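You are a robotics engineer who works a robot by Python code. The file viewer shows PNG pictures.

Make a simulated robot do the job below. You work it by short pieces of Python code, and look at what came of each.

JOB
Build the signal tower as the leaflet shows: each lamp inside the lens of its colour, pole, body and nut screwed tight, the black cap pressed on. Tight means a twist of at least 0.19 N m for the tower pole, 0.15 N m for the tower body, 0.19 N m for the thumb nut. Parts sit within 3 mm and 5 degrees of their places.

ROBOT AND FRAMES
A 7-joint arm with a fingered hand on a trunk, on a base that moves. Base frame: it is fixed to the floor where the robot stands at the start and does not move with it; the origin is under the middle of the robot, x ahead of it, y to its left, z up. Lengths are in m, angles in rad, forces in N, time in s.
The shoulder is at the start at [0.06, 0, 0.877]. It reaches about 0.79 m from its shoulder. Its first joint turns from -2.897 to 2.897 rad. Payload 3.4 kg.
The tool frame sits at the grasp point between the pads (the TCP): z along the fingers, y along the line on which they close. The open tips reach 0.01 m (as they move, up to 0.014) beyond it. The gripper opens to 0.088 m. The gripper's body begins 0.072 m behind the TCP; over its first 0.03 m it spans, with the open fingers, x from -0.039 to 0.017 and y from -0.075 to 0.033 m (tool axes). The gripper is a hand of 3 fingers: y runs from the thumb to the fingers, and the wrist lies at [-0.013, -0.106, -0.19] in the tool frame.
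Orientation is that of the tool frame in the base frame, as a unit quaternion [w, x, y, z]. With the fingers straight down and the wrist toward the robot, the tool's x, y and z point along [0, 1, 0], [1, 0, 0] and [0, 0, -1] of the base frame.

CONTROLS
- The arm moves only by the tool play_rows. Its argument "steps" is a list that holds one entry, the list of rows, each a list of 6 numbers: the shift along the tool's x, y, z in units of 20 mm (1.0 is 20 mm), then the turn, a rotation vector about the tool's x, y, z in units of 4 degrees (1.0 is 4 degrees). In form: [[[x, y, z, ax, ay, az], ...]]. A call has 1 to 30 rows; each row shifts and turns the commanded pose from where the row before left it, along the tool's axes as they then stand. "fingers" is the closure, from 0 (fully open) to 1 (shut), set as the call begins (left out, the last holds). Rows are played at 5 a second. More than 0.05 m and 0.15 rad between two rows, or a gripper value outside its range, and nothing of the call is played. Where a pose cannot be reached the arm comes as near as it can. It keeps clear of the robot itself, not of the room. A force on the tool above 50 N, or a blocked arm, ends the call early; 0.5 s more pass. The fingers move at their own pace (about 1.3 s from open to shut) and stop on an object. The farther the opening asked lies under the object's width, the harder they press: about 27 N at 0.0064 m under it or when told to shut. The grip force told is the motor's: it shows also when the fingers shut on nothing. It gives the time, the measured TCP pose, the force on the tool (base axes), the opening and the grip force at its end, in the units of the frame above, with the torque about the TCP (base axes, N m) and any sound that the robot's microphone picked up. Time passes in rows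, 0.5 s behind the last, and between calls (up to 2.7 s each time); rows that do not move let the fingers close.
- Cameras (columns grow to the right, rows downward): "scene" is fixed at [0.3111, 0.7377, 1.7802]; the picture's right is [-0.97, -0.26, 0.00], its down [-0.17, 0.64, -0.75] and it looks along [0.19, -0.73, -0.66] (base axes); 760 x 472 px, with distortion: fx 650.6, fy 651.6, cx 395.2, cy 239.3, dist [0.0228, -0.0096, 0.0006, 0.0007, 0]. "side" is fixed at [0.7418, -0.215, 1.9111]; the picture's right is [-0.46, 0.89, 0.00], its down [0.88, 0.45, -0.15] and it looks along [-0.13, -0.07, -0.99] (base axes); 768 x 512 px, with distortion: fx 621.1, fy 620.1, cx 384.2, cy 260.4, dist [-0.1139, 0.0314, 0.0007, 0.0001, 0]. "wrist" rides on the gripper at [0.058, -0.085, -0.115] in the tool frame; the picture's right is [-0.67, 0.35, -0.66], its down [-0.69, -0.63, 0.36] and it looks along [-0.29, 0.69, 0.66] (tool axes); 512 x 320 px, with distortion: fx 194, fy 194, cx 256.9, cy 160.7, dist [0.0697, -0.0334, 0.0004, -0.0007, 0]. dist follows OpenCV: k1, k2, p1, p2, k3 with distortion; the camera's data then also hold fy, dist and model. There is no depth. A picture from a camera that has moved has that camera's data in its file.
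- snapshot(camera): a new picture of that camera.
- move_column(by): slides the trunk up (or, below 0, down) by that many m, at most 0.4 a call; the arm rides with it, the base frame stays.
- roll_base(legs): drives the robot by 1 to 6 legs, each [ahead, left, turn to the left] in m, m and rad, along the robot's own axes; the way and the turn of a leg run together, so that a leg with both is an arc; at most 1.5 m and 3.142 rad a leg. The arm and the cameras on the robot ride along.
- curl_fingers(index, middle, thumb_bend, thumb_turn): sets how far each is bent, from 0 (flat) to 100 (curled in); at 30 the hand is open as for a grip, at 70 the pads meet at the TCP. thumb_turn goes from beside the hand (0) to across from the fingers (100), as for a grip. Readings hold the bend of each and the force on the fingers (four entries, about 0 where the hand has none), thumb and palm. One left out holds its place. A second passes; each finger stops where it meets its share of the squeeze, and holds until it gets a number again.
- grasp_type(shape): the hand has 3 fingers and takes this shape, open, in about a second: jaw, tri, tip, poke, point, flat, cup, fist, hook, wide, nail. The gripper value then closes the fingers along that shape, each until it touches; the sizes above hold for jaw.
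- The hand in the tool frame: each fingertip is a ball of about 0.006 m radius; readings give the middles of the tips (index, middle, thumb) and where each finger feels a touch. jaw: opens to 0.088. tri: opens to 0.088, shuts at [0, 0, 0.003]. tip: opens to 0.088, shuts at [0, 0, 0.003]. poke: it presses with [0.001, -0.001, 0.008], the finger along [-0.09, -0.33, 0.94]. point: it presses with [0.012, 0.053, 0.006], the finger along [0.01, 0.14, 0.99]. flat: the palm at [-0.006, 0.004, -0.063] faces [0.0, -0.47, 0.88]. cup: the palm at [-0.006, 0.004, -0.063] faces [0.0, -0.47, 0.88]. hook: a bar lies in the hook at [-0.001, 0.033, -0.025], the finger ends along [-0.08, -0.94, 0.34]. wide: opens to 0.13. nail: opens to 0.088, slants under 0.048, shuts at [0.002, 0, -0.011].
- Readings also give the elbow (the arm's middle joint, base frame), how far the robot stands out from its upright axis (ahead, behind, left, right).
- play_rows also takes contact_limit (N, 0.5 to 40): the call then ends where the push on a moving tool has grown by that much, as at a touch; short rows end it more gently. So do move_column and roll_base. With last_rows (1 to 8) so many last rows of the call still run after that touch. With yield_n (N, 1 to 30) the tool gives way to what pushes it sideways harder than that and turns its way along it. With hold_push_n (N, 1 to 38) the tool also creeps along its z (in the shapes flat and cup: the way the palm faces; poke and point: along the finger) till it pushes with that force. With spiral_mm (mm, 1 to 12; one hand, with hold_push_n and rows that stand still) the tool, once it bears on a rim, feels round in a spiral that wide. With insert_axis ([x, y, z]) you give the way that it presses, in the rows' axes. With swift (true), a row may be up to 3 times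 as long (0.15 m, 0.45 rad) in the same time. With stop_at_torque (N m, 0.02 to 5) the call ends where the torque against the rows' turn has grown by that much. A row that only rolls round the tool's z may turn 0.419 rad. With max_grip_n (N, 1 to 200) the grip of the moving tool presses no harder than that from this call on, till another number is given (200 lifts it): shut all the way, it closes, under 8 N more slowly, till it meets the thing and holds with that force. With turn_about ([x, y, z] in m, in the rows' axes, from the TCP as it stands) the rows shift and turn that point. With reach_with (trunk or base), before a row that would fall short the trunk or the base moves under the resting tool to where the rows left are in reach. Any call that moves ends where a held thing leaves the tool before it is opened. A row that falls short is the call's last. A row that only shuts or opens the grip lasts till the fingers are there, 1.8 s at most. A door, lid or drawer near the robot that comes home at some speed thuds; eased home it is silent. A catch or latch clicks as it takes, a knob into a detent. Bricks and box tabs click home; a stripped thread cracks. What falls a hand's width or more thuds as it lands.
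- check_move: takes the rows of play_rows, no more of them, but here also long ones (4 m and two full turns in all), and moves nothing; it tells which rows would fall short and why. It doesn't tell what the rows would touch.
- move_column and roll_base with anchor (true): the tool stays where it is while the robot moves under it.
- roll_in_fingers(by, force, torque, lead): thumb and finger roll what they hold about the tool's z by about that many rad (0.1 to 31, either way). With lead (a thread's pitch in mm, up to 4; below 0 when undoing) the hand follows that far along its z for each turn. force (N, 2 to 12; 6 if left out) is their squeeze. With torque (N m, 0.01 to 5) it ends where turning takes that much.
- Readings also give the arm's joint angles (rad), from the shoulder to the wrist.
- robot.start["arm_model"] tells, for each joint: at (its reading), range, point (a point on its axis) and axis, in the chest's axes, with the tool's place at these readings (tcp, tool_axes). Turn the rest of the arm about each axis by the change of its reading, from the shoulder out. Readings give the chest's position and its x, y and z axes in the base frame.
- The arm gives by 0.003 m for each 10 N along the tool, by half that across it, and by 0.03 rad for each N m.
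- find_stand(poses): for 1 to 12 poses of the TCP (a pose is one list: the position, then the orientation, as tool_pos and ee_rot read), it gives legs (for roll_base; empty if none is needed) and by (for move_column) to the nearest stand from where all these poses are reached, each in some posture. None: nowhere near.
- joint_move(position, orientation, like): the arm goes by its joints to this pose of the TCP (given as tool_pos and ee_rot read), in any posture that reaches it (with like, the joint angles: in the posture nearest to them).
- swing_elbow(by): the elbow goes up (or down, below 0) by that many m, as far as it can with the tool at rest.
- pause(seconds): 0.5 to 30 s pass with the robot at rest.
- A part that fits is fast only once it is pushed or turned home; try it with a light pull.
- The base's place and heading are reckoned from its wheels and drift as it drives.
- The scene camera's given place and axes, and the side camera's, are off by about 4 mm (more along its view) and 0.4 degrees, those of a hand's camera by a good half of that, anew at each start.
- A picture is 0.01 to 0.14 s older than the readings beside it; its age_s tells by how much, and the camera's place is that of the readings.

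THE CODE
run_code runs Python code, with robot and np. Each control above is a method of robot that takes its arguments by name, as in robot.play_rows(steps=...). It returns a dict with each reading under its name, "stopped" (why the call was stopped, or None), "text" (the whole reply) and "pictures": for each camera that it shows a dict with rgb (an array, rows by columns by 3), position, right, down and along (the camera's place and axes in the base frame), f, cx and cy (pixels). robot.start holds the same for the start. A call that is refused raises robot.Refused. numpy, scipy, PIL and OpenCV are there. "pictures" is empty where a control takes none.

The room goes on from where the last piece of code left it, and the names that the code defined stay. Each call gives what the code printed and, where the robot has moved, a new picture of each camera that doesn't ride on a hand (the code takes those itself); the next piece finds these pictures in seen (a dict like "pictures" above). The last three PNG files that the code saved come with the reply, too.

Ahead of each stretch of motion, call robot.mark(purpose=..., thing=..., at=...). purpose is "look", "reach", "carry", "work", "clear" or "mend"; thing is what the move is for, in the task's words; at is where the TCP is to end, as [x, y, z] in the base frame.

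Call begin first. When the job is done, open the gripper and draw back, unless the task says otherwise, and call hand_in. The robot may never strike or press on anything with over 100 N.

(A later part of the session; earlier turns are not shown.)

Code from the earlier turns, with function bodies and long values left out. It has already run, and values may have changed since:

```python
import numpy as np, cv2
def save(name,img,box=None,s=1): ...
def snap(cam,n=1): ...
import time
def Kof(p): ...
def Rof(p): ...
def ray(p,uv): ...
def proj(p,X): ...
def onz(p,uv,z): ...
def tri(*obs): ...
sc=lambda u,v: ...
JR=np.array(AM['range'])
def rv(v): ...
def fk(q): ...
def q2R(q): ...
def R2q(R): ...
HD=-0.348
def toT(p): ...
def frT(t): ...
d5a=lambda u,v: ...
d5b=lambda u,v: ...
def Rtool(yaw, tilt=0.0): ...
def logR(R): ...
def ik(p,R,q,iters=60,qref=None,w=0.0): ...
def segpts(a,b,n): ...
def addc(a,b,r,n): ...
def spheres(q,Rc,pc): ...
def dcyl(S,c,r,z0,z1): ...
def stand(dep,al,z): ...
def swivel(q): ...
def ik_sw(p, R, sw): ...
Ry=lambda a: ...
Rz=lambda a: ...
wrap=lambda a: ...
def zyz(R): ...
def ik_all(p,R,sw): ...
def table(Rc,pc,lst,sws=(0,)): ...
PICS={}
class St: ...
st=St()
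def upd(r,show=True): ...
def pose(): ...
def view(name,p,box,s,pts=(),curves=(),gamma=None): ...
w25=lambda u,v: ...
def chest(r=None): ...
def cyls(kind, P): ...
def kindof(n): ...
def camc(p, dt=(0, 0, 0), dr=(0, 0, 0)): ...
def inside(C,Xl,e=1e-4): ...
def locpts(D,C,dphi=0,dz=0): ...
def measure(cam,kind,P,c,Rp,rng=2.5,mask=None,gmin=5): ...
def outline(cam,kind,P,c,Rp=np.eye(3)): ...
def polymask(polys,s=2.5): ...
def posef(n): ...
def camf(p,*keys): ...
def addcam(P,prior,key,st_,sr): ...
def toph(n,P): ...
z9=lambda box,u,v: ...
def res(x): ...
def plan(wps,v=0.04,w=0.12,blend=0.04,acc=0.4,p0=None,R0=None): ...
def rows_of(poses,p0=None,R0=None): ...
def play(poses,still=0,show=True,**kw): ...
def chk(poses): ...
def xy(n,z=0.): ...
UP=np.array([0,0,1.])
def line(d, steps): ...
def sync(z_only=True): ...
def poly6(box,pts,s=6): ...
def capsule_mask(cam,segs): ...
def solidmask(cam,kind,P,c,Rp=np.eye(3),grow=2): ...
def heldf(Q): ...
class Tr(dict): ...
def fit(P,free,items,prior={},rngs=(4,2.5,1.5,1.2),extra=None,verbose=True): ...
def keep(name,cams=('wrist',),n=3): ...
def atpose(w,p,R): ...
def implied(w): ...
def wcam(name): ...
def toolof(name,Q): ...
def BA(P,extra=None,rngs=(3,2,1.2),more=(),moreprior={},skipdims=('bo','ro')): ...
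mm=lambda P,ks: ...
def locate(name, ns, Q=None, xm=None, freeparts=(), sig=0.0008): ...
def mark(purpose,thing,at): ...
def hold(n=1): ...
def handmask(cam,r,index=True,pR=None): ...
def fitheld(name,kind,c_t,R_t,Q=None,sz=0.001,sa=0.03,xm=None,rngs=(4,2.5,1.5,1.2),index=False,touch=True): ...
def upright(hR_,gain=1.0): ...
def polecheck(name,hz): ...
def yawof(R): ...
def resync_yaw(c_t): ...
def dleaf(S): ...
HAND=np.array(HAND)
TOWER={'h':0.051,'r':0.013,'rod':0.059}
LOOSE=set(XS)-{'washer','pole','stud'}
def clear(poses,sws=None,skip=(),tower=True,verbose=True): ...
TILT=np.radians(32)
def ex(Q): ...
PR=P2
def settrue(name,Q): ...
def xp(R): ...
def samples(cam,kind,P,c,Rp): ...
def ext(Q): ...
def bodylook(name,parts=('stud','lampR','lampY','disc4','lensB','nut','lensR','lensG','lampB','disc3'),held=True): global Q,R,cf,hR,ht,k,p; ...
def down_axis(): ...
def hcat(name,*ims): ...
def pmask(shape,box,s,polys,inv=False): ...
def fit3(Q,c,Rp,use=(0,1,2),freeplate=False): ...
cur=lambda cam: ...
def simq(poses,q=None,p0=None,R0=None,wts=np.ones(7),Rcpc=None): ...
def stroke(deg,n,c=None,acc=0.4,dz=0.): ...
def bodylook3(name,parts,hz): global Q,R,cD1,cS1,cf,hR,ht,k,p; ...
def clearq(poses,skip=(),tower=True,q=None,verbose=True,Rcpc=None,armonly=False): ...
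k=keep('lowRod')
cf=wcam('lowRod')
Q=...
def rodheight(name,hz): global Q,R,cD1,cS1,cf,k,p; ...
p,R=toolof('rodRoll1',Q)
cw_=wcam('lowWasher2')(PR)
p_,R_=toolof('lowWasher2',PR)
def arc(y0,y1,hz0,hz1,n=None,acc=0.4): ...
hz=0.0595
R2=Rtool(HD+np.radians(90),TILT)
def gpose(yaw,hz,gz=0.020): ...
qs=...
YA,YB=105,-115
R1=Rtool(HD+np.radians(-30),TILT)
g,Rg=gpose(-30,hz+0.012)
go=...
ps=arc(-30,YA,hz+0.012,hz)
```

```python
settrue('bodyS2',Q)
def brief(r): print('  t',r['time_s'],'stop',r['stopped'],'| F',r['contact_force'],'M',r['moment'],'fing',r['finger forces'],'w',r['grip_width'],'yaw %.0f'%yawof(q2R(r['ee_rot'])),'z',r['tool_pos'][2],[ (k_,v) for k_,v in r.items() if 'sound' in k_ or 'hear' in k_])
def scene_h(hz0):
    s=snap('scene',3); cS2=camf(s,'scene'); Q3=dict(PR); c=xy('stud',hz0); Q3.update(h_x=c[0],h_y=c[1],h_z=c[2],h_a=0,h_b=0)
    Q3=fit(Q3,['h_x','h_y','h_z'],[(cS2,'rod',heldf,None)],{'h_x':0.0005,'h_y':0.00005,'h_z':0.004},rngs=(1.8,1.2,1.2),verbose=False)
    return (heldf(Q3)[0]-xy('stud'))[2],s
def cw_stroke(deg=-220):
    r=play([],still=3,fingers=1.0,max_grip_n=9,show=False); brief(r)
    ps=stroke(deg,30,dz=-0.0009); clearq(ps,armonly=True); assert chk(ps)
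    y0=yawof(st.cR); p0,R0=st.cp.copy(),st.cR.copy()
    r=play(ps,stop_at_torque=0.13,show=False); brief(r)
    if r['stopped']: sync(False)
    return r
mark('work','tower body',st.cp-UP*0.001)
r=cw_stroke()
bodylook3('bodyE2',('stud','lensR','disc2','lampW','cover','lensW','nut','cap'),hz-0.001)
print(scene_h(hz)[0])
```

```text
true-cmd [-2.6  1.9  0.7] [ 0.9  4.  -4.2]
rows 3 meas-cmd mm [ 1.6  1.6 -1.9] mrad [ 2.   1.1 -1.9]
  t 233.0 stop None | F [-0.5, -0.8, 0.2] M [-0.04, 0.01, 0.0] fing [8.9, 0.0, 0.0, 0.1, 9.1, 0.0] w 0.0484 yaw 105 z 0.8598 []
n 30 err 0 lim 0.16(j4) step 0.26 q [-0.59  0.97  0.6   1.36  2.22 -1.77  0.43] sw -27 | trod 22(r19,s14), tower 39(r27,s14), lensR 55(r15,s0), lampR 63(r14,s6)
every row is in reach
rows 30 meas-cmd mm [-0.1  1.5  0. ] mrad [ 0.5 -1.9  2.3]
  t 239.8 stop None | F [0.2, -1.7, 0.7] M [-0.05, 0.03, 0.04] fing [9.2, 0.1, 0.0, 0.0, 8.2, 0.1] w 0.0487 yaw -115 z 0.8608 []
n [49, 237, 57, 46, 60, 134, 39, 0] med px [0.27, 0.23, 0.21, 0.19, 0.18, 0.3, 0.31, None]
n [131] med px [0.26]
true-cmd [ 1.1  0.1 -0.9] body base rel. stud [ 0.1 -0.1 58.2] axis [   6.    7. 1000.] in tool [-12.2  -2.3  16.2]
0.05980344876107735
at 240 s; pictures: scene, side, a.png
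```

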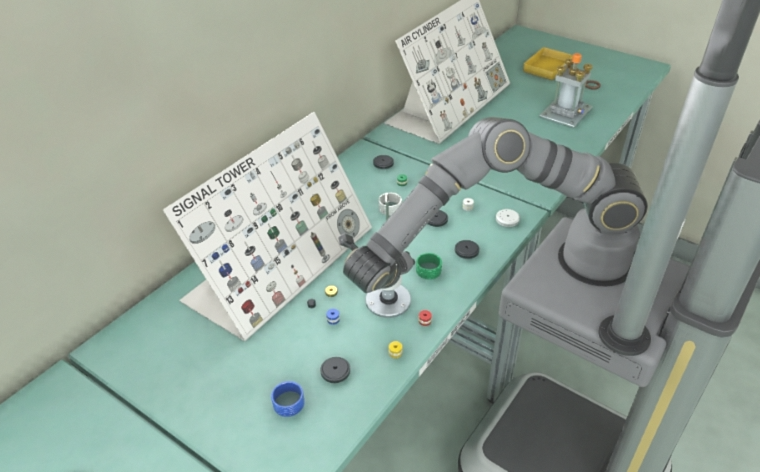

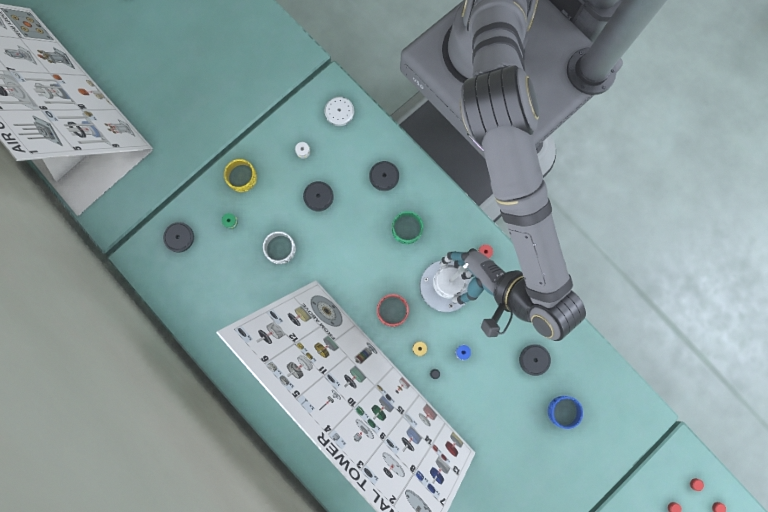

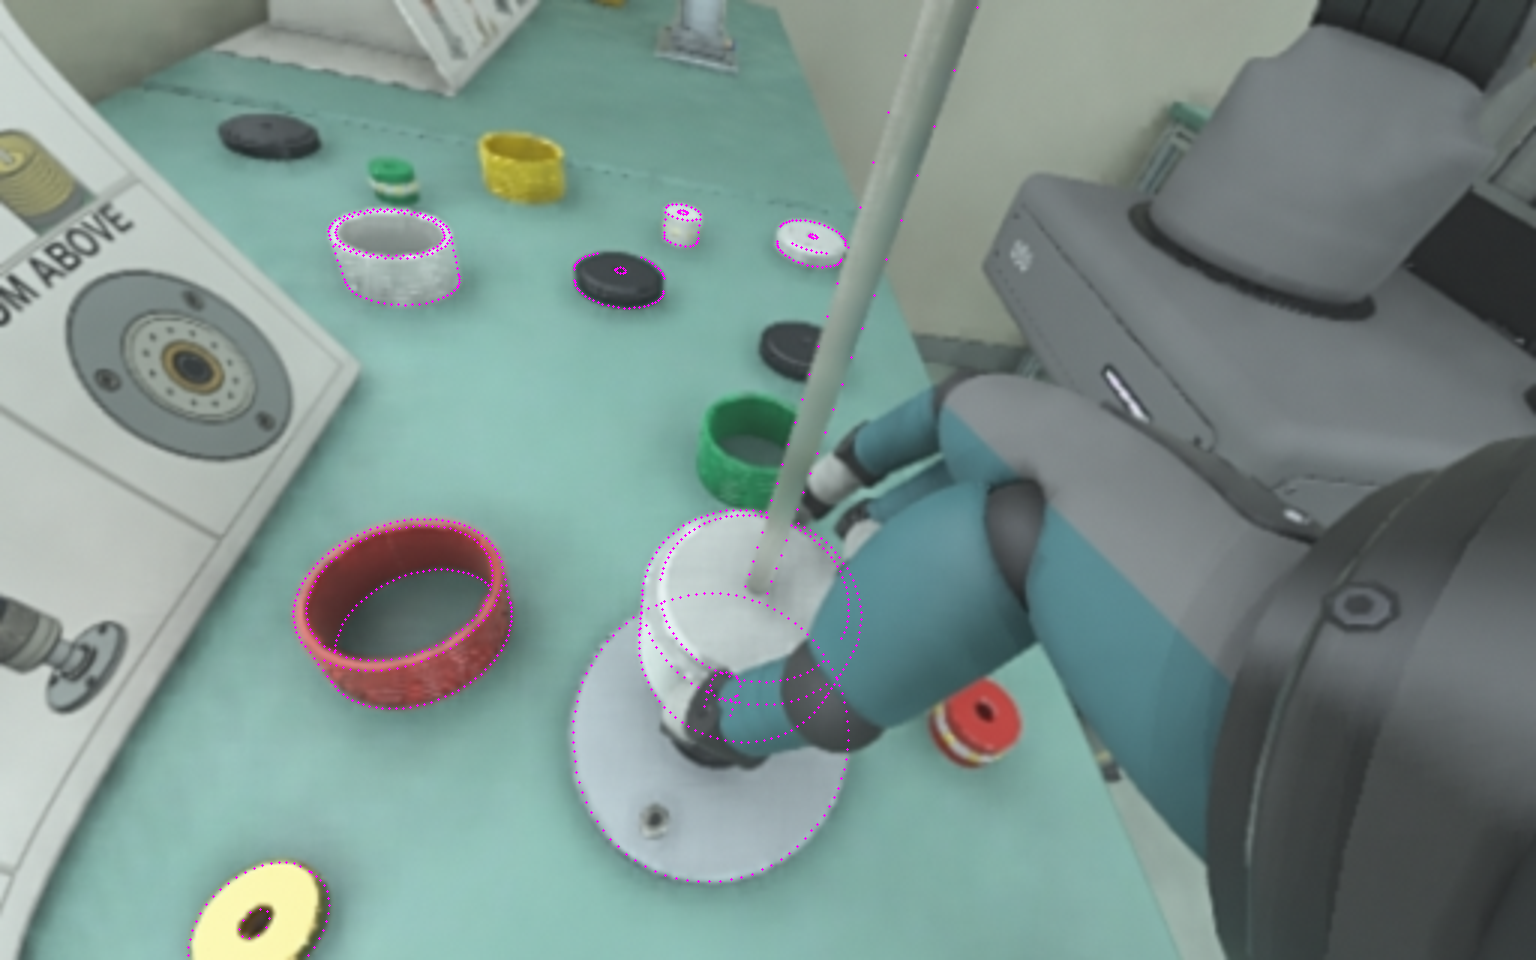

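```python
def back_stroke(deg=220):
    ps=hold(1)+stroke(deg,29,acc=0.45); clearq(ps,armonly=True); assert chk(ps)
    r=play(ps,fingers=0.17,show=False); brief(r)
back_stroke()
hz=0.058
bodylook3('bodyS3',('stud','lampR','lampY','nut','lensR'),hz)
hcat('b.png',*[view(None,PICS[nm]['scene'],(370,185,410,300),10) for nm in ['bodyOn2','bodyS2','bodyS3']])
```

```text
n 30 err 0 lim 0.15(j4) step 0.29 q [ 0.28  1.47  1.39  1.26 -0.58  1.42 -0.81] sw -78 | trod 22(r25,s14), tower 39(r25,s14), lensR 55(r13,s0), lampR 62(r15,s6)
every row is in reach
rows 30 meas-cmd mm [0.  3.4 2. ] mrad [ 4.1 -0.9  5.7]
  t 247.1 stop None | F [-0.3, -0.4, 0.1] M [-0.03, -0.01, -0.01] fing [0.1, 0.1, 0.1, 0.0, 0.0, 0.1] w 0.0744 yaw 105 z 0.8628 []
n [50, 75, 67, 59, 13] med px [0.29, 0.19, 0.14, 0.26, 0.53]
n [138] med px [0.22]
true-cmd [0.4 1.7 1.5] body base rel. stud [ 0.   0.4 58.4] axis [  -0.   -1. 1000.] in tool [-12.6  -4.6  18.6]
at 247 s; pictures: scene, side, a.png, b.png
```

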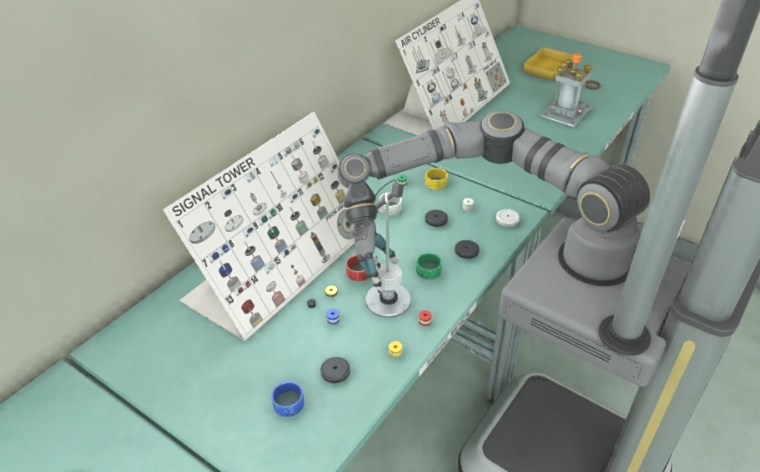

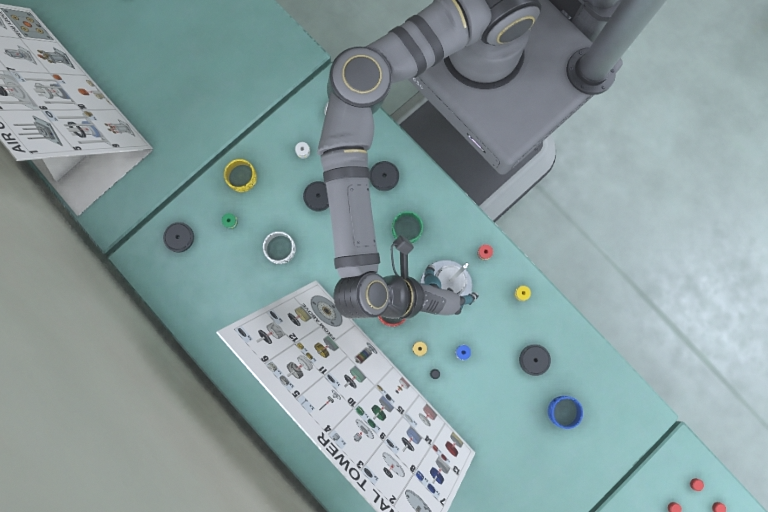

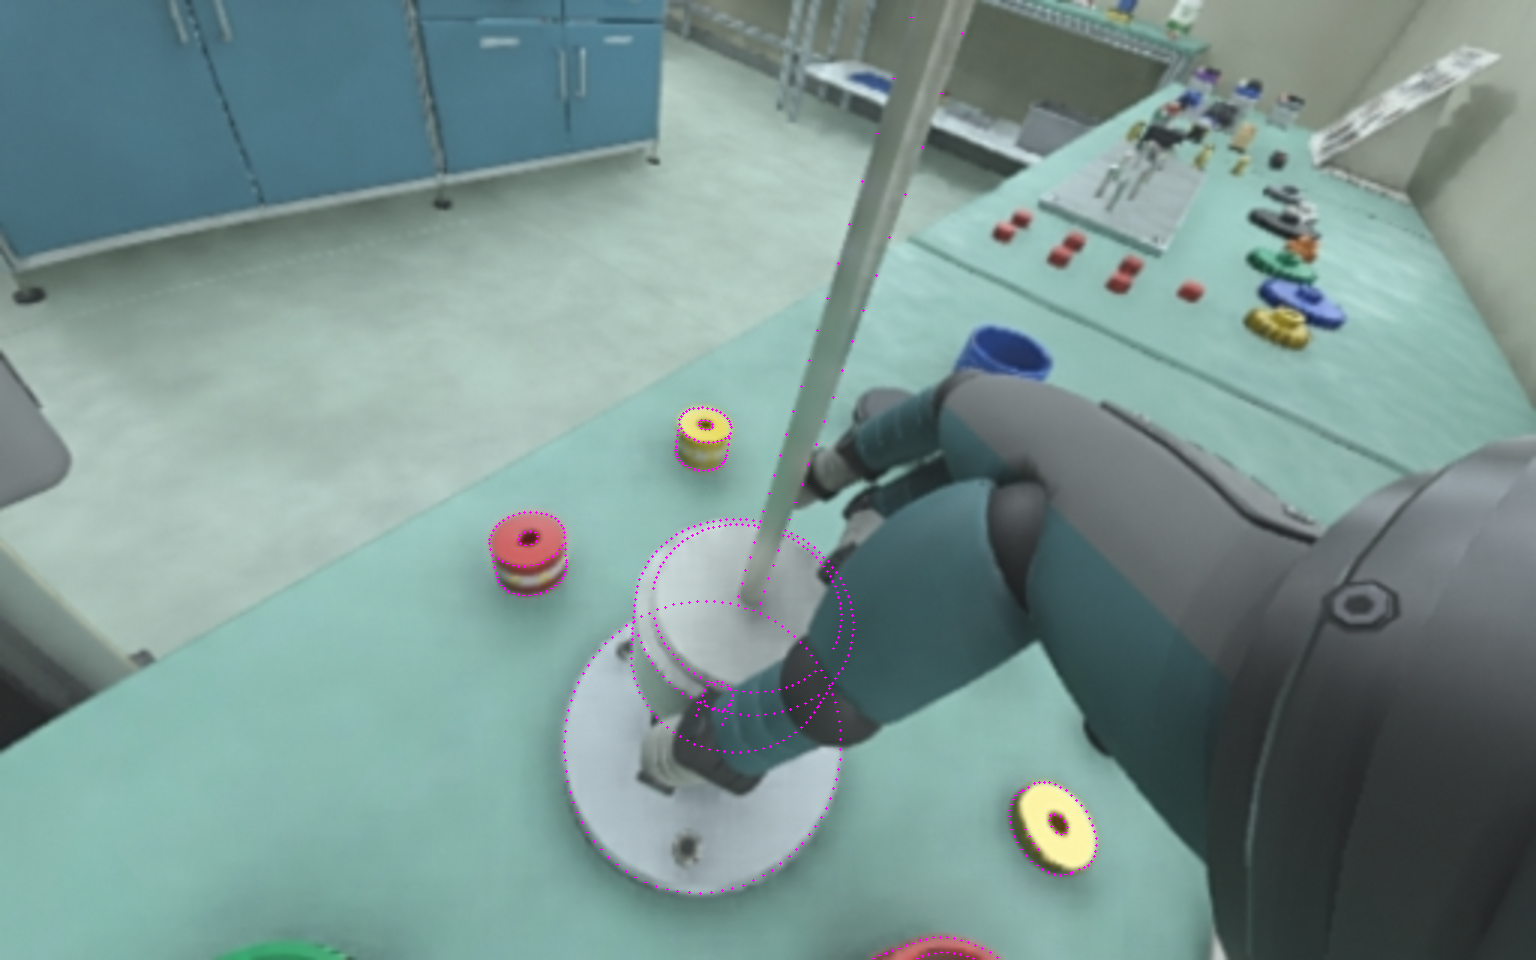

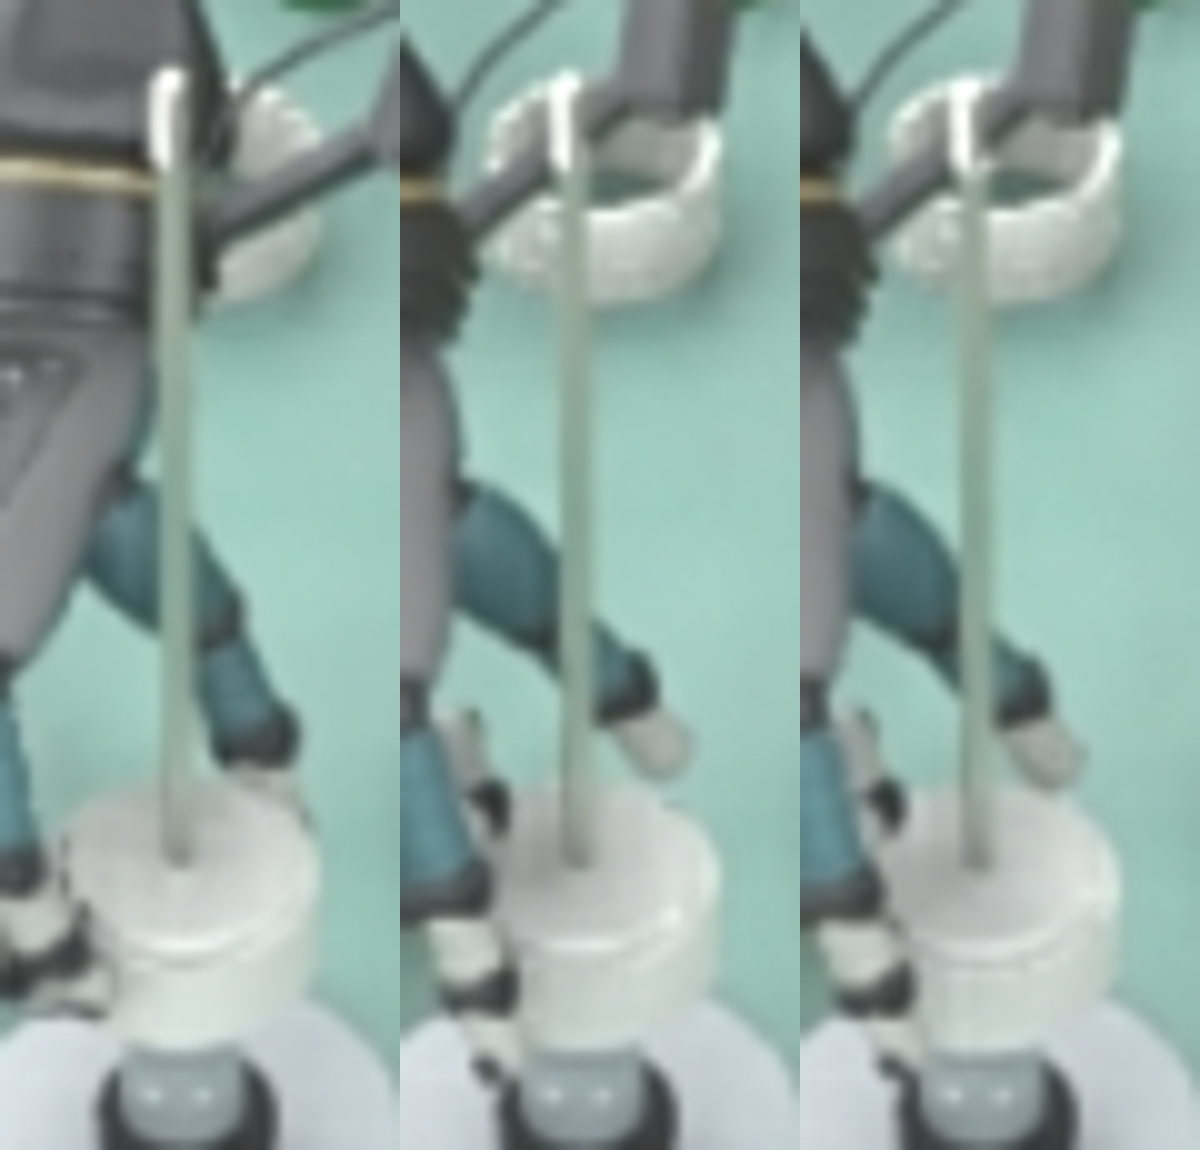

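```python
def startlook(name):
    global Q,p,R,cf,k,hz
    k=keep(name,('wrist',),n=2); cf=wcam(name); c=xy('stud',hz)
    Q=locate(name,('stud','lampR','lampY','nut'),xm=solidmask(cf(PR),'rod',PR,c,grow=4)|solidmask(cf(PR),'washer',PR,xy('stud',0.008))|solidmask(cf(PR),'pole',PR,xy('stud',0.015))); p,R=toolof(name,Q)
    Q.update(h_x=c[0],h_y=c[1],h_z=c[2],h_a=0,h_b=0)
    Q=fit(Q,['h_x','h_y','h_z'],[(cf,'rod',heldf,handmask(cf(Q),k['r'],False))],{'h_x':0.0003,'h_y':0.0003,'h_z':0.003},rngs=(2.5,1.8,1.2),verbose=False)
    hz=heldf(Q)[0][2]-PR['zt']; print('  body base %.1f mm; hand off by'%(hz*1e3),np.round((p-gpose(yawof(R),hz)[0])*1e3,1))
BIAS=np.zeros(3)
def cycle(name,first=False):
    global hz,BIAS
    if first:
        settrue('bodyS3',Q); r=play([gpose(YA,hz)],still=3,fingers=1.0,max_grip_n=9,show=False)
    else: r=play([],still=2,fingers=1.0,max_grip_n=9,show=False)
    brief(r)
    ps=stroke(YB-yawof(st.cR),30,dz=-0.0009); qs=clearq(ps,armonly=True); assert chk(ps)
    r=play(ps,stop_at_torque=0.13,show=False); brief(r)
    if r['stopped']: sync(False); return False
    hz-=0.0009
    ps=stroke(YA-yawof(st.cR),29,acc=0.45); d=gpose(YA,hz)[0]-BIAS-ps[-1][0]
    ps=hold(1)+[(a+d*(i+1)/len(ps),b) for i,(a,b) in enumerate(ps)]; clearq(ps,armonly=True); assert chk(ps)
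    r=play(ps,fingers=0.17,show=False); brief(r)
    startlook(name); e=p-st.cp; BIAS=0.5*BIAS+0.7*e if not first else e; settrue(name,Q)
    return True
hz=0.0584
BIAS=np.array([0.0004,0.0017,0.0015])
ok=cycle('bodyS4',True)
if ok: ok=cycle('bodyS5')
```

```text
true-cmd [0.4 1.7 1.5] [ 2.9 -2.9  3.8]
rows 4 meas-cmd mm [ 1.6  1.3 -1.2] mrad [ 4.5  3.1 -0.4]
  t 248.4 stop None | F [-0.1, 1.1, 0.2] M [-0.02, 0.01, -0.02] fing [1.1, 0.0, 0.0, 0.0, 0.1, 0.0] w 0.0548 yaw 105 z 0.8587 []
n 30 err 0 lim 0.14(j4) step 0.30 q [-0.65  0.93  0.51  1.36  2.28 -1.73  0.4 ] sw -23 | trod 24(r19,s14), tower 38(r27,s14), lensR 54(r15,s0), lampR 60(r14,s6)
every row is in reach
rows 30 meas-cmd mm [-0.4  1.2 -0.4] mrad [ 0.3  3.2 -2. ]
  t 255.4 stop None | F [-1.6, 2.3, -0.6] M [-0.01, -0.01, 0.02] fing [7.6, 0.0, 0.0, 0.0, 8.7, 0.0] w 0.0508 yaw -115 z 0.8586 []
n 30 err 0 lim 0.15(j4) step 0.32 q [ 0.28  1.56  1.48  1.24 -0.7   1.46 -0.78] sw -85 | trod 24(r29,s14), tower 37(r29,s14), lensR 53(r14,s0), lampR 59(r14,s6)
every row is in reach
rows 30 meas-cmd mm [ 0.9 -2.1 -1.2] mrad [ 2.4 -0.6  0.1]
  t 262.7 stop None | F [0.1, -0.1, -0.2] M [-0.01, -0.03, -0.04] fing [0.0, 0.0, 0.1, 0.1, 0.1, 0.0] w 0.0734 yaw 105 z 0.8563 []
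n [47, 75, 69, 61] med px [0.2, 0.22, 0.12, 0.14]
  body base 57.2 mm; hand off by [-0.8 -3.5 -1.3]
true-cmd [-0.4 -1.8 -0.2] [1.8 0.4 1.2]
rows 2 meas-cmd mm [ 1.6 -0.1 -1.1] mrad [-1.4 -1.  -0.5]
  t 264.7 stop None | F [1.5, 0.6, 0.4] M [-0.01, -0.02, -0.03] fing [7.8, 0.0, 0.0, 0.1, 7.4, 0.0] w 0.0524 yaw 105 z 0.8562 []
n 30 err 0 lim 0.14(j4) step 0.33 q [-0.75  0.93  0.37  1.33  2.37 -1.69  0.35] sw -16 | trod 23(r29,s14), tower 36(r29,s14), lensR 54(r15,s0), lampR 56(r14,s6)
every row is in reach
rows 30 meas-cmd mm [-0.6  1.   0.4] mrad [-4.2 -1.2 -0.6]
  t 271.1 stop None | F [-2.8, 3.7, 0.2] M [0.01, 0.05, 0.01] fing [8.3, 0.0, 0.0, 0.0, 9.3, 0.0] w 0.0508 yaw -115 z 0.8568 []
n 30 err 0 lim 0.14(j4) step 0.38 q [ 0.28  1.64  1.59  1.24 -0.81  1.51 -0.72] sw -93 | trod 20(r17,s14), tower 35(r16,s14), lensR 55(r13,s0), lampR 56(r15,s6)
every row is in reach
rows 30 meas-cmd mm [ 1.9 -1.  -2.8] mrad [ 0.8 -1.1 -6.2]
  t 278.8 stop None | F [-0.5, -0.4, 0.5] M [-0.03, 0.0, 0.0] fing [0.1, 0.0, 0.0, 0.0, 0.0, 0.0] w 0.0725 yaw 105 z 0.8551 []
n [51, 76, 67, 62] med px [0.28, 0.22, 0.15, 0.13]
  body base 56.3 mm; hand off by [ 0.7  1.9 -1.8]
true-cmd [ 0.3  0.  -2. ] [ 0.4 -1.2 -4.7]
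at 279 s; pictures: scene, side
```

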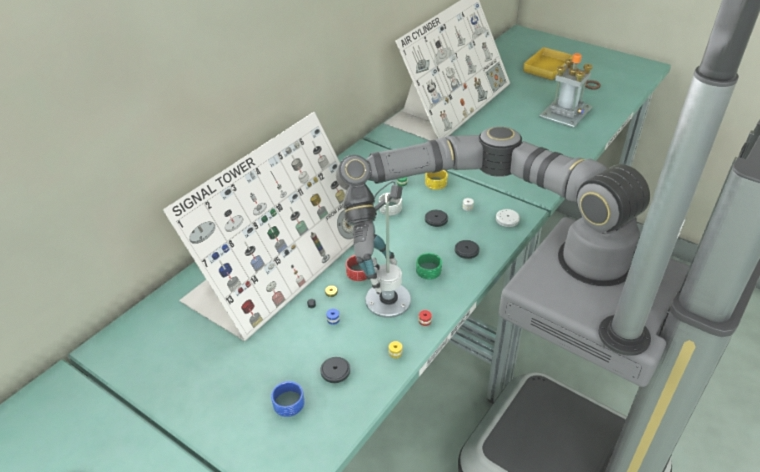

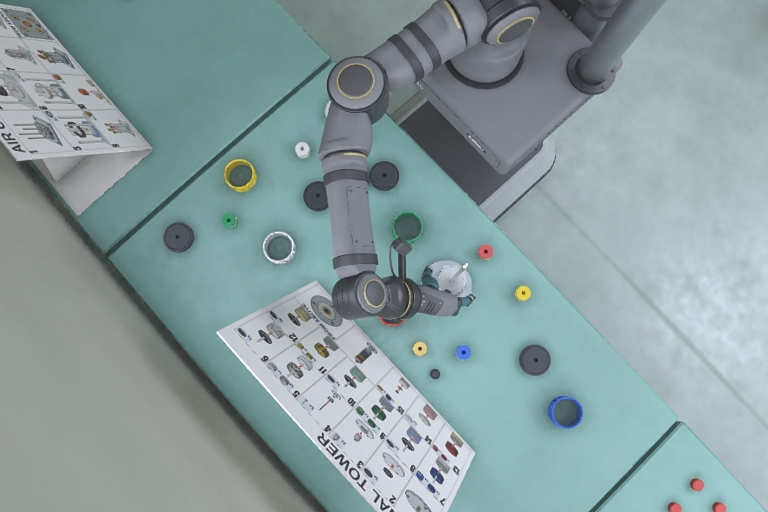

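```python
q=None
for i in range(6):
    q=clearq(arc(YA,YB,hz,hz,n=30),q=q,armonly=True,verbose=False)[-1]; q=clearq(arc(YB,YA,hz,hz,n=30),q=q,armonly=True)[-1]
Rc,pc=chest(); g,Rg=gpose(YA,hz)
for sw in (-50,-60):
    q=[x for x in ik_all(Rc.T@(g-pc),Rc.T@Rg,np.radians(sw)) if x[1]>0 and x[5]>0][0]; print(sw,(Rc@fk(q)[2][3]+pc),st.r['elbow'])
    for i in range(6):
        q=clearq(arc(YA,YB,hz,hz,n=30),q=q,armonly=True,verbose=i in(0,5))[-1]; q=clearq(arc(YB,YA,hz,hz,n=30),q=q,armonly=True,verbose=i==5)[-1]
```

```text
n 30 err 0 lim 0.05(j5) step 0.64 q [-0.09  1.    0.5   1.24 -2.81 -1.36  1.82] sw -23 | trod 24(r14,s14), tower 37(r23,s14), lensR 53(r13,s0), lampR 59(r14,s6)
n 30 err 0 lim 0.08(j5) step 0.55 q [-0.11  0.99  0.47  1.24 -2.79 -1.36  1.8 ] sw -22 | trod 24(r14,s14), tower 37(r21,s14), lensR 53(r13,s0), lampR 59(r14,s6)
n 30 err 0 lim 0.09(j5) step 0.51 q [-0.12  0.99  0.45  1.24 -2.77 -1.36  1.8 ] sw -21 | trod 24(r14,s14), tower 37(r21,s14), lensR 53(r13,s0), lampR 59(r14,s6)
n 30 err 0 lim 0.10(j5) step 0.48 q [-0.13  0.98  0.44  1.24 -2.76 -1.37  1.79] sw -20 | trod 24(r19,s14), tower 37(r19,s14), lensR 53(r13,s0), lampR 59(r14,s6)
n 30 err 0 lim 0.11(j5) step 0.46 q [-0.13  0.98  0.43  1.24 -2.76 -1.37  1.79] sw -20 | trod 24(r14,s14), tower 37(r21,s14), lensR 53(r13,s0), lampR 59(r14,s6)
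n 30 err 0 lim 0.11(j5) step 0.45 q [-0.14  0.98  0.43  1.24 -2.75 -1.37  1.78] sw -20 | trod 24(r14,s14), tower 37(r21,s14), lensR 53(r13,s0), lampR 59(r14,s6)
-50 [ 0.4131 -0.3979  1.112 ] [0.4106, -0.428, 1.0142]
n 30 err 0 lim 0.07(j6) step 0.14 q [-0.4   1.14  0.96  1.36  1.96 -1.94  0.53] sw -48 | trod 20(r29,s36), tower 37(r5,s14), lensR 53(r15,s0), lampR 59(r14,s6)
n 30 err 0 lim 0.11(j6) step 0.15 q [-0.44  1.1   0.88  1.36  2.02 -1.89  0.52] sw -43 | trod 24(r29,s36), tower 37(r5,s14), lensR 53(r15,s0), lampR 59(r14,s6)
n 30 err 0 lim 0.13(j6) step 0.16 q [ 0.18  1.25  1.07  1.24 -0.22  1.34 -1.02] sw -56 | trod 24(r27,s14), tower 37(r24,s14), lensR 53(r13,s0), lampR 59(r14,s6)
-60 [ 0.4128 -0.4116  1.0925] [0.4106, -0.428, 1.0142]
n 30 err 0 lim 0.15(j4) step 0.18 q [-0.48  1.06  0.81  1.36  2.08 -1.86  0.49] sw -39 | trod 24(r7,s14), tower 37(r5,s14), lensR 53(r15,s0), lampR 59(r14,s6)
n 30 err 0 lim 0.15(j4) step 0.25 q [-0.58  0.98  0.62  1.36  2.21 -1.77  0.44] sw -29 | trod 24(r19,s14), tower 37(r5,s14), lensR 53(r15,s0), lampR 59(r14,s6)
n 30 err 0 lim 0.15(j4) step 0.26 q [ 0.26  1.45  1.35  1.24 -0.54  1.41 -0.85] sw -75 | trod 24(r25,s14), tower 37(r24,s14), lensR 53(r13,s0), lampR 59(r14,s6)
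at 279 s; pictures: none, as the robot has not moved
```

```python
r=upd(robot.swing_elbow(by=0.085))
startlook('bodyS5b'); settrue('bodyS5b',Q)
BIAS=np.array([0.0,0.0,-0.0005])
for nm in ['bodyS6','bodyS7','bodyS8']:
    ok=cycle(nm)
    if not ok: break
```

```text
stopped: None
time_s 280.2; tool_pos [0.5862, -0.1663, 0.8552]; ee_rot [-0.276, 0.043, 0.96, 0.012]; contact_force [0.5, -0.8, 0.1]; moment [0.01, 0.01, -0.01]; grip_width 0.0725; grip_force 0.0; finger forces [0.1, 0.1, 0.0, 0.0, 0.0, 0.0]; fingertips [[-0.0004, 0.0418, 0.0031], [-0.0082, -0.0024, -0.0383], [0.0, -0.0435, 0.0022]]; joint angles [0.182, 1.262, 1.075, 1.23, -0.232, 1.342, -1.014]; elbow [0.4125, -0.4049, 1.0971]
n [51, 77, 68, 62] med px [0.3, 0.19, 0.13, 0.16]
  body base 56.6 mm; hand off by [ 0.9  1.5 -1.7]
true-cmd [ 0.2 -0.4  0.4] [-1.2  1.8  2.1]
rows 2 meas-cmd mm [ 1.2 -0.9 -1.3] mrad [-4.1  0.5 -1.9]
  t 282.2 stop None | F [-0.6, -0.1, 1.2] M [0.02, 0.02, 0.02] fing [9.2, 0.1, 0.0, 0.1, 8.6, 0.1] w 0.0483 yaw 105 z 0.855 []
n 30 err 0 lim 0.13(j6) step 0.16 q [-0.45  1.08  0.86  1.36  2.04 -1.88  0.52] sw -42 | trod 26(r8,s14), tower 36(r27,s14), lensR 51(r15,s0), lampR 58(r14,s6)
every row is in reach
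rows 30 meas-cmd mm [1.3 1.4 0.5] mrad [ 1.8  3.3 -2. ]
  t 288.7 stop None | F [-1.5, 1.0, 0.4] M [0.01, 0.0, 0.02] fing [9.9, 0.1, 0.1, 0.0, 8.3, 0.0] w 0.05 yaw -115 z 0.8559 []
n 30 err 0 lim 0.14(j4) step 0.22 q [ 0.24  1.36  1.24  1.24 -0.41  1.38 -0.91] sw -67 | trod 24(r29,s14), tower 36(r0,s14), lensR 51(r14,s0), lampR 58(r14,s6)
every row is in reach
rows 30 meas-cmd mm [ 2.9 -0.1  0.7] mrad [ 3.2 -2.3 -0.3]
  t 296.0 stop None | F [0.3, 0.7, 0.1] M [-0.02, -0.01, -0.01] fing [0.0, 0.0, 0.0, 0.0, 0.0, 0.0] w 0.0742 yaw 105 z 0.8583 []
n [50, 77, 69, 58] med px [0.19, 0.19, 0.17, 0.18]
  body base 55.4 mm; hand off by [1.3 0.4 2.5]
true-cmd [1.3 0.4 1.8] [ 2.6 -2.1 -0.7]
rows 2 meas-cmd mm [ 1.3 -0.6 -1.2] mrad [-1.8  0.5 -1.1]
  t 298.3 stop None | F [0.1, 0.2, -0.4] M [0.0, -0.02, 0.02] fing [8.4, 0.1, 0.0, 0.0, 8.2, 0.0] w 0.0507 yaw 105 z 0.8582 []
n 30 err 0 lim 0.14(j4) step 0.23 q [-0.54  1.    0.7   1.36  2.16 -1.81  0.46] sw -32 | trod 26(r24,s14), tower 39(r27,s14), lensR 54(r15,s0), lampR 60(r14,s6)
every row is in reach
rows 30 meas-cmd mm [-1.3  1.6  1.1] mrad [-12.    4.6   0.7]
  t 305.1 stop None | F [-2.9, 3.3, 0.3] M [-0.02, 0.03, 0.06] fing [8.0, 0.0, 0.1, 0.1, 8.7, 0.0] w 0.0505 yaw -115 z 0.8596 []
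n 30 err 0 lim 0.14(j4) step 0.26 q [ 0.26  1.44  1.33  1.24 -0.53  1.4  -0.86] sw -74 | trod 23(r29,s14), tower 34(r29,s14), lensR 52(r14,s0), lampR 57(r14,s6)
every row is in reach
rows 30 meas-cmd mm [0.4 0.  1. ] mrad [ 2.2  4.1 -2.8]
  t 313.4 stop None | F [-0.1, -0.4, 0.2] M [0.0, -0.01, 0.01] fing [0.0, 0.0, 0.1, 0.0, 0.1, 0.0] w 0.075 yaw 105 z 0.856 []
n [52, 77, 68, 62] med px [0.23, 0.18, 0.14, 0.22]
  body base 54.5 mm; hand off by [-1.9 -0.4 -0.6]
true-cmd [-1.  -0.2  0.4] [ 1.8  3.2 -0.9]
rows 2 meas-cmd mm [ 1.3 -0.1  0.6] mrad [ 0.9  0.9 -0. ]
  t 315.6 stop None | F [-1.0, 0.1, -0.3] M [0.04, -0.03, -0.07] fing [8.0, 0.0, 0.0, 0.0, 7.8, 0.0] w 0.0501 yaw 105 z 0.8561 []
n 30 err 0 lim 0.15(j4) step 0.26 q [-0.59  0.99  0.61  1.35  2.21 -1.77  0.43] sw -28 | trod 23(r19,s14), tower 34(r27,s14), lensR 51(r15,s0), lampR 56(r14,s6)
every row is in reach
rows 30 meas-cmd mm [0.8 1.2 0.5] mrad [-10.9   2.1 629.8]
  t 321.6 stop stopped in row 26: the torque grew by the amount asked; the commanded pose is now the measured one | F [-0.2, -0.9, 0.2] M [-0.06, 0.01, 0.06] fing [8.4, 0.1, 0.0, 0.0, 7.7, 0.0] w 0.0493 yaw -79 z 0.8551 []
at 322 s; pictures: scene, side
```

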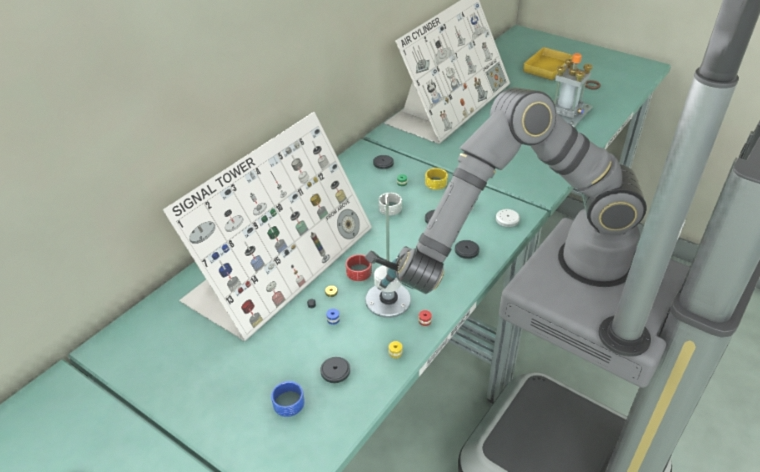

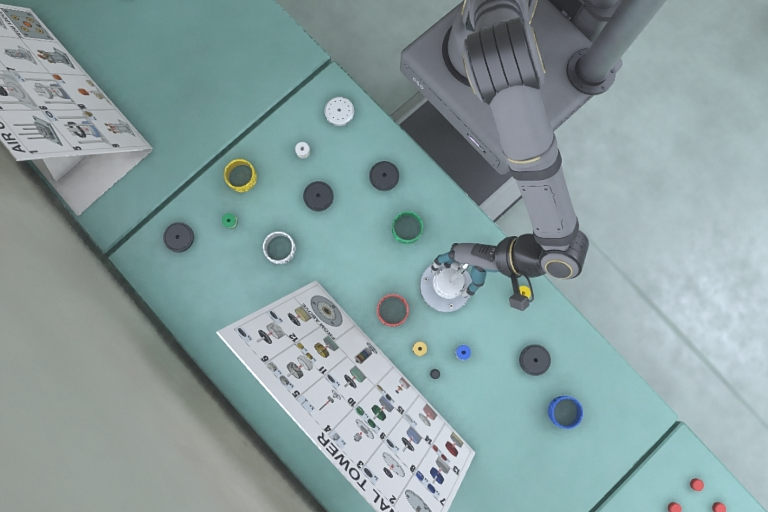

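```python
ps=stroke(YB-yawof(st.cR),9,acc=0.6); clearq(ps,armonly=True); assert chk(ps)
r=play(ps,stop_at_torque=0.17,show=False,still=2); brief(r); print(r.get('mean force'))
if r['stopped']: sync(False)
```

```text
n 9 err 0 lim 0.24(j6) step 0.07 q [-0.63  0.98  0.55  1.32  2.25 -1.76  0.4 ] sw -25 | trod 22(r0,s14), tower 34(r0,s14), lensG 66(r3,s0), lampB 74(r8,s6)
every row is in reach
rows 11 meas-cmd mm [-0.   0.4  0.1] mrad [ -2.    1.8 537. ]
  t 322.7 stop stopped in row 4: the torque grew by the amount asked; the commanded pose is now the measured one | F [-0.2, 0.3, -0.7] M [-0.1, 0.01, 0.06] fing [8.1, 0.0, 0.0, 0.0, 8.3, 0.1] w 0.0493 yaw -84 z 0.8552 []
None
at 323 s; pictures: scene, side
```

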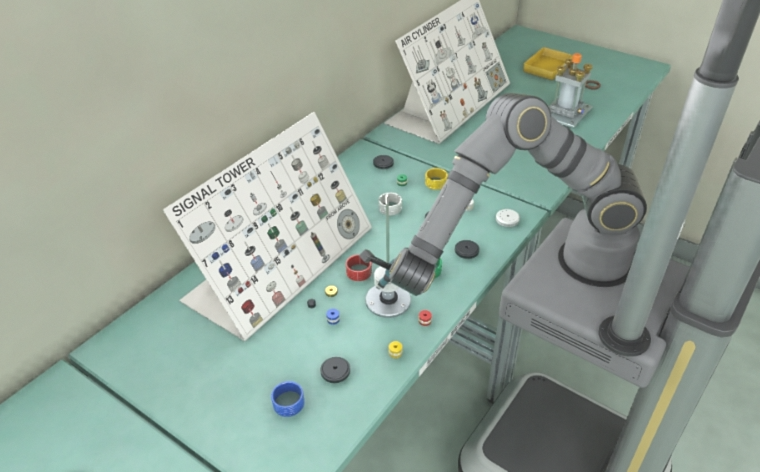

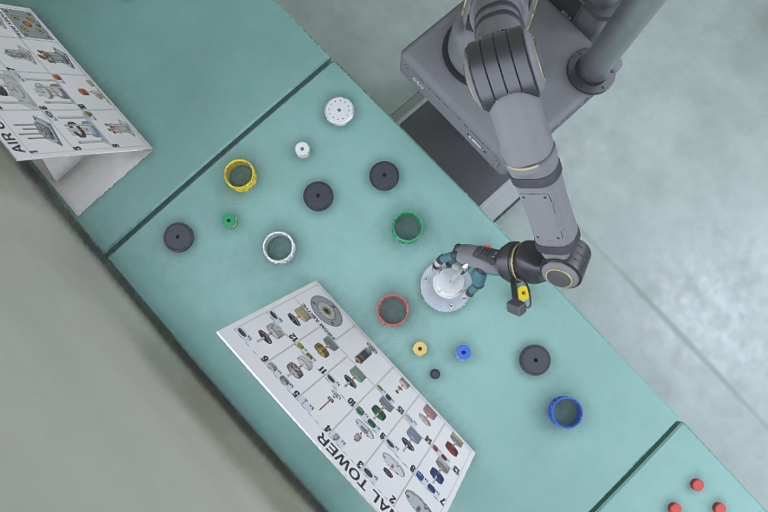

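```python
r=play([],still=3,fingers=1.0,max_grip_n=20,show=False); brief(r)
ps=stroke(-14,14,acc=1.0)
r=play(ps,stop_at_torque=0.19,show=False); brief(r)
if r['stopped']: sync(False)
print(r['text'])
```

```text
rows 3 meas-cmd mm [-0.2 -0.4  0. ] mrad [2.1 1.7 0.5]
  t 323.4 stop None | F [-0.5, -0.3, 1.4] M [0.01, 0.02, 0.03] fing [19.3, 0.1, 0.1, 0.0, 19.0, 0.0] w 0.0461 yaw -84 z 0.8552 []
rows 14 meas-cmd mm [-0.4  0.3 -1.2] mrad [  5.4  -2.8 186.9]
  t 325.1 stop stopped in row 5: the torque grew by the amount asked; the commanded pose is now the measured one | F [-0.9, -1.9, 1.0] M [0.12, -0.01, 0.19] fing [20.4, 0.1, 0.1, 0.0, 18.9, 0.0] w 0.0457 yaw -88 z 0.854 []
time_s: 325.1
tool_pos: [0.5822, -0.1674, 0.854]
ee_rot: [0.048, 0.949, -0.144, 0.274]
contact_force: [-0.9, -1.9, 1.0]
moment: [0.12, -0.01, 0.19]
grip_width: 0.0457
grip_force: 19.9
shape: tip
bend: [47.0, 100.0, 53.0, 100.0]
finger forces: [20.4, 0.1, 0.1, 0.0, 18.9, 0.0]
fingertips: [[0.0004, 0.0302, 0.0022], [-0.0074, -0.0021, -0.0488], [-0.0011, -0.0317, 0.0016]]
touch: [[0.001, 0.028, 0.0029], -, [-0.0011, -0.0271, 0.0032]]
joint angles: [-0.574, 0.771, 0.595, 1.73, 2.011, -1.491, 0.25]
elbow: [0.376, -0.2391, 1.1984]
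joints allow a turn about the tool's z of: [3.316, -3.142]
trunk travel left (down, up): [-0.505, 0.085]
robot x, y, heading: [0.1255, -0.2855, -0.358]
stands out: [0.401, 0.278, 0.425, 0.277]
chest position: [0.1245, -0.2802, 1.0323]
chest axes: [[0.9366, -0.3504, 0.0005], [0.3504, 0.9366, -0.0009], [-0.0001, 0.001, 1.0]]
stopped in row 5: the torque grew by the amount asked; the commanded pose is now the measured one
at 325 s; pictures: scene, side
```

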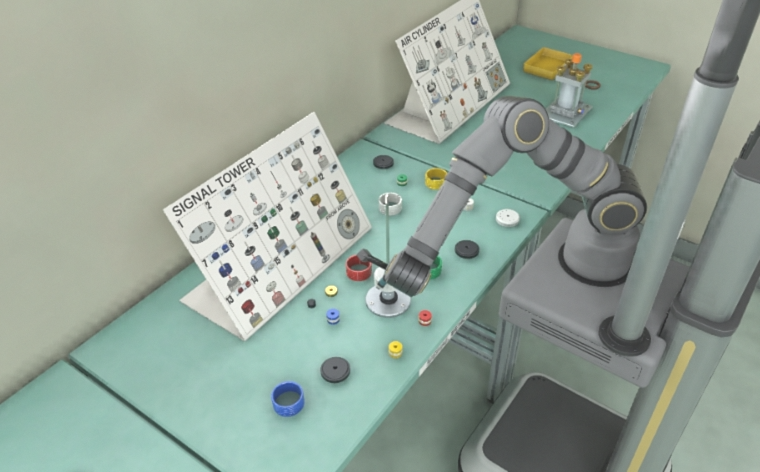

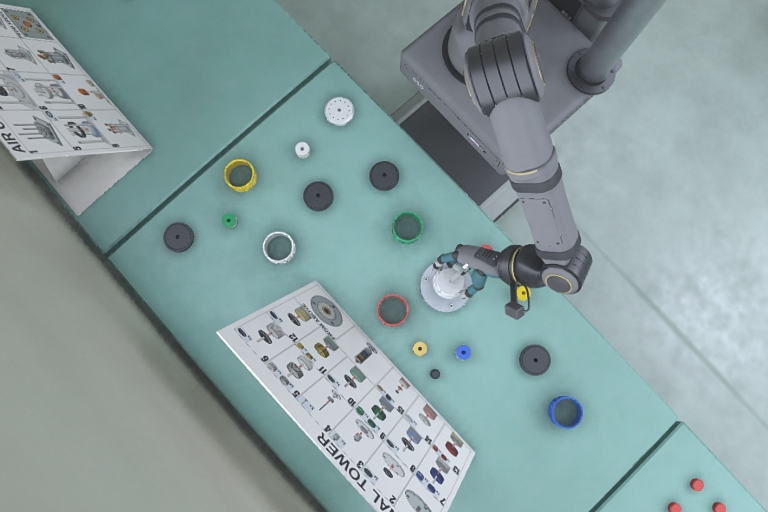

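```python
HB=0.0535; ZTIP=PR['zt']+HB+PR['ro_h']; TOWER.update(h=HB+0.0254,r=0.028,rod=HB+PR['ro_h'])
def setopen(w):
    y=w/2+0.006
    HAND[0,:3]=[0,y,0.002]; HAND[0,3]=0.007; HAND[1,:3]=[0,0.6*y+0.022,-0.016]; HAND[1,3]=0.008; HAND[2,:3]=[0.002,0.3*y+0.034,-0.035]; HAND[2,3]=0.01
    HAND[6,:3]=[0,-y,0.002]; HAND[6,3]=0.007; HAND[7,:3]=[0,-0.8*y-0.011,-0.016]; HAND[7,3]=0.009; HAND[8,:3]=[0,-0.5*y-0.021,-0.035]; HAND[8,3]=0.01
GZ={'lamp':0.0135,'lens':0.0205,'disc':0.0095,'cover':0.011}
def grasp_pose(n,yaw,tilt=None,P=None):
    P=P or PR; R_=Rtool(HD+np.radians(yaw),TILT if tilt is None else tilt); c=np.array([P[n+'_x'],P[n+'_y'],P['zt']+GZ[kindof(n)]])
    return c-xp(R_)*0.0016+R_[:,1]*0.0012,R_
def path_to_pick(n,yaw,p0=None,R0=None,via=(),pre=0.045,back=0.05):
    p0=st.cp if p0 is None else p0; R0=st.cR if R0 is None else R0
    g,Rg=grasp_pose(n,yaw); a=p0-xp(R0)*back+UP*0.02
    return plan([(a,R0)]+list(via)+[(g+UP*(pre+0.03),Rg),(g+UP*pre,Rg)],v=0.04,w=0.125,blend=0.035,p0=p0,R0=R0)
def path_to_tower(p0,R0,yaw,gz,hover=0.022,via=()):
    Rp=Rtool(HD+np.radians(yaw),TILT); h=np.r_[xy('stud')[:2],ZTIP+hover+gz]-xp(Rp)*0.0016+Rp[:,1]*0.0012
    d=p0-h; d[2]=0; d/=np.linalg.norm(d)
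    return plan([(p0+UP*0.05,R0)]+list(via)+[(h+UP*0.022+d*0.065,Rp),(h+UP*0.022,Rp),(h,Rp)],v=0.04,w=0.125,blend=0.035,p0=p0,R0=R0)
def evalseq(poses,q,skip=(),Rcpc=None,nearrod=False):
    Rc,pc=Rcpc or chest(); qs=simq(poses,q,Rcpc=(Rc,pc)); A=np.array(qs); dmin=(9,'')
    err=max(np.linalg.norm(Rc@fk(q_)[0]+pc-p_) for (p_,_),q_ in zip(poses,qs))
    for q_ in qs:
        S=spheres(q_,Rc,pc); d={'leaf':dleaf(S).min()}
        S2=S[18:] if nearrod else S
        d['tower']=min(dcyl(S2,xy('stud'),TOWER['r'],0,PR['zt']+TOWER['h']).min(),dcyl(S2,xy('stud'),0.003,0,ZTIP).min())
        for n in LOOSE:
            if n not in skip: C=cyls(kindof(n),PR); d[n]=dcyl(S,xy(n),max(c_[1] for c_ in C),0,PR['zt']+max(c_[3] for c_ in C)).min()
        k_=min(d,key=d.get)
        if d[k_]<dmin[0]: dmin=(d[k_],k_)
    return dict(q=qs[-1],err=err,lim=np.minimum(A-JR[:,0],JR[:,1]-A).min(),step=np.abs(np.diff(np.vstack([q,A]),axis=0)).max(),d=dmin,n=len(poses),trav=np.abs(np.diff(np.vstack([q,A]),axis=0)).sum())
def survey(n,ypick,yplace,seat,q=None,p0=None,R0=None,Rcpc=None,via1=(),via2=(),w0=0.075):
    q=np.array(st.r['joint angles']) if q is None else q; gz=GZ[kindof(n)]; out=[]
    for y1 in ypick:
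        setopen(w0); A=path_to_pick(n,y1,p0,R0,via1); g,Rg=grasp_pose(n,y1)
        e0=evalseq(A[:3],q,(n,),Rcpc,True); e1=evalseq(A[3:]+[(g,Rg)],e0['q'],(n,),Rcpc)
        if e1['err']>0.002: print('pick',y1,'unreachable'); continue
        for y2 in yplace:
            setopen(0.056); B=path_to_tower(g,Rg,y2,gz,via=via2); e2=evalseq(B,e1['q'],(n,),Rcpc)
            C=plan([(np.r_[B[-1][0][:2],PR['zt']+seat+gz],None)],v=0.025,p0=B[-1][0],R0=B[-1][1]); e3=evalseq(C,e2['q'],(n,),Rcpc,True)
            E=(e0,e1,e2,e3)
            print('pick %4d place %4d: rows %2d+%2d err %2.0f lim %.2f step %.2f/%.2f/%.2f trav %4.1f clear %s %s %s q'%(y1,y2,len(A),len(B),max(e['err'] for e in E)*1e3,min(e['lim'] for e in E),e1['step'],e2['step'],e3['step'],sum(e['trav'] for e in E),*['%d:%s'%(e['d'][0]*1e3,e['d'][1]) for e in E[1:]]),np.round(e3['q'],1),'top',np.round(e2['q'][[1,5]],1))
            out.append((y1,y2,e3['q'],C[-1]))
    return out
t=time.time(); o=survey('lampW',(-100,-60,-20,15),(-70,-40,0,40),HB+0.0254); print(time.time()-t)
```

```text
pick -100 place  -70: rows 13+15 err  0 lim 0.09 step 0.20/0.15/0.07 trav 13.7 clear 18:tower 30:disc2 48:tower q [-0.5  0.6  0.6  2.   1.9 -1.3  0.1] top [ 0.2 -1.5]
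pick -100 place  -40: rows 13+15 err  0 lim 0.02 step 0.20/0.19/0.12 trav 14.8 clear 18:tower 30:disc2 48:tower q [-0.4  0.3  0.5  2.3  1.5 -0.8 -0. ] top [-0.2 -0.9]
pick -100 place    0: rows 13+19 err 36 lim 0.00 step 0.20/0.25/0.10 trav 17.0 clear 18:tower 30:disc2 48:tower q [-1.   0.2 -0.5  2.4  2.9  0.3 -2. ] top [-0.3 -0.5]
pick -100 place   40: rows 13+24 err 66 lim 0.00 step 0.20/0.41/0.08 trav 20.1 clear 18:tower 30:disc2 48:tower q [-2.4 -1.  -1.8  2.1  2.3 -0.3 -2.8] top [-0.9 -0.9]
pick -60 unreachable
pick -20 unreachable
pick 15 unreachable
1.0186150074005127
at 325 s; pictures: none, as the robot has not moved
```

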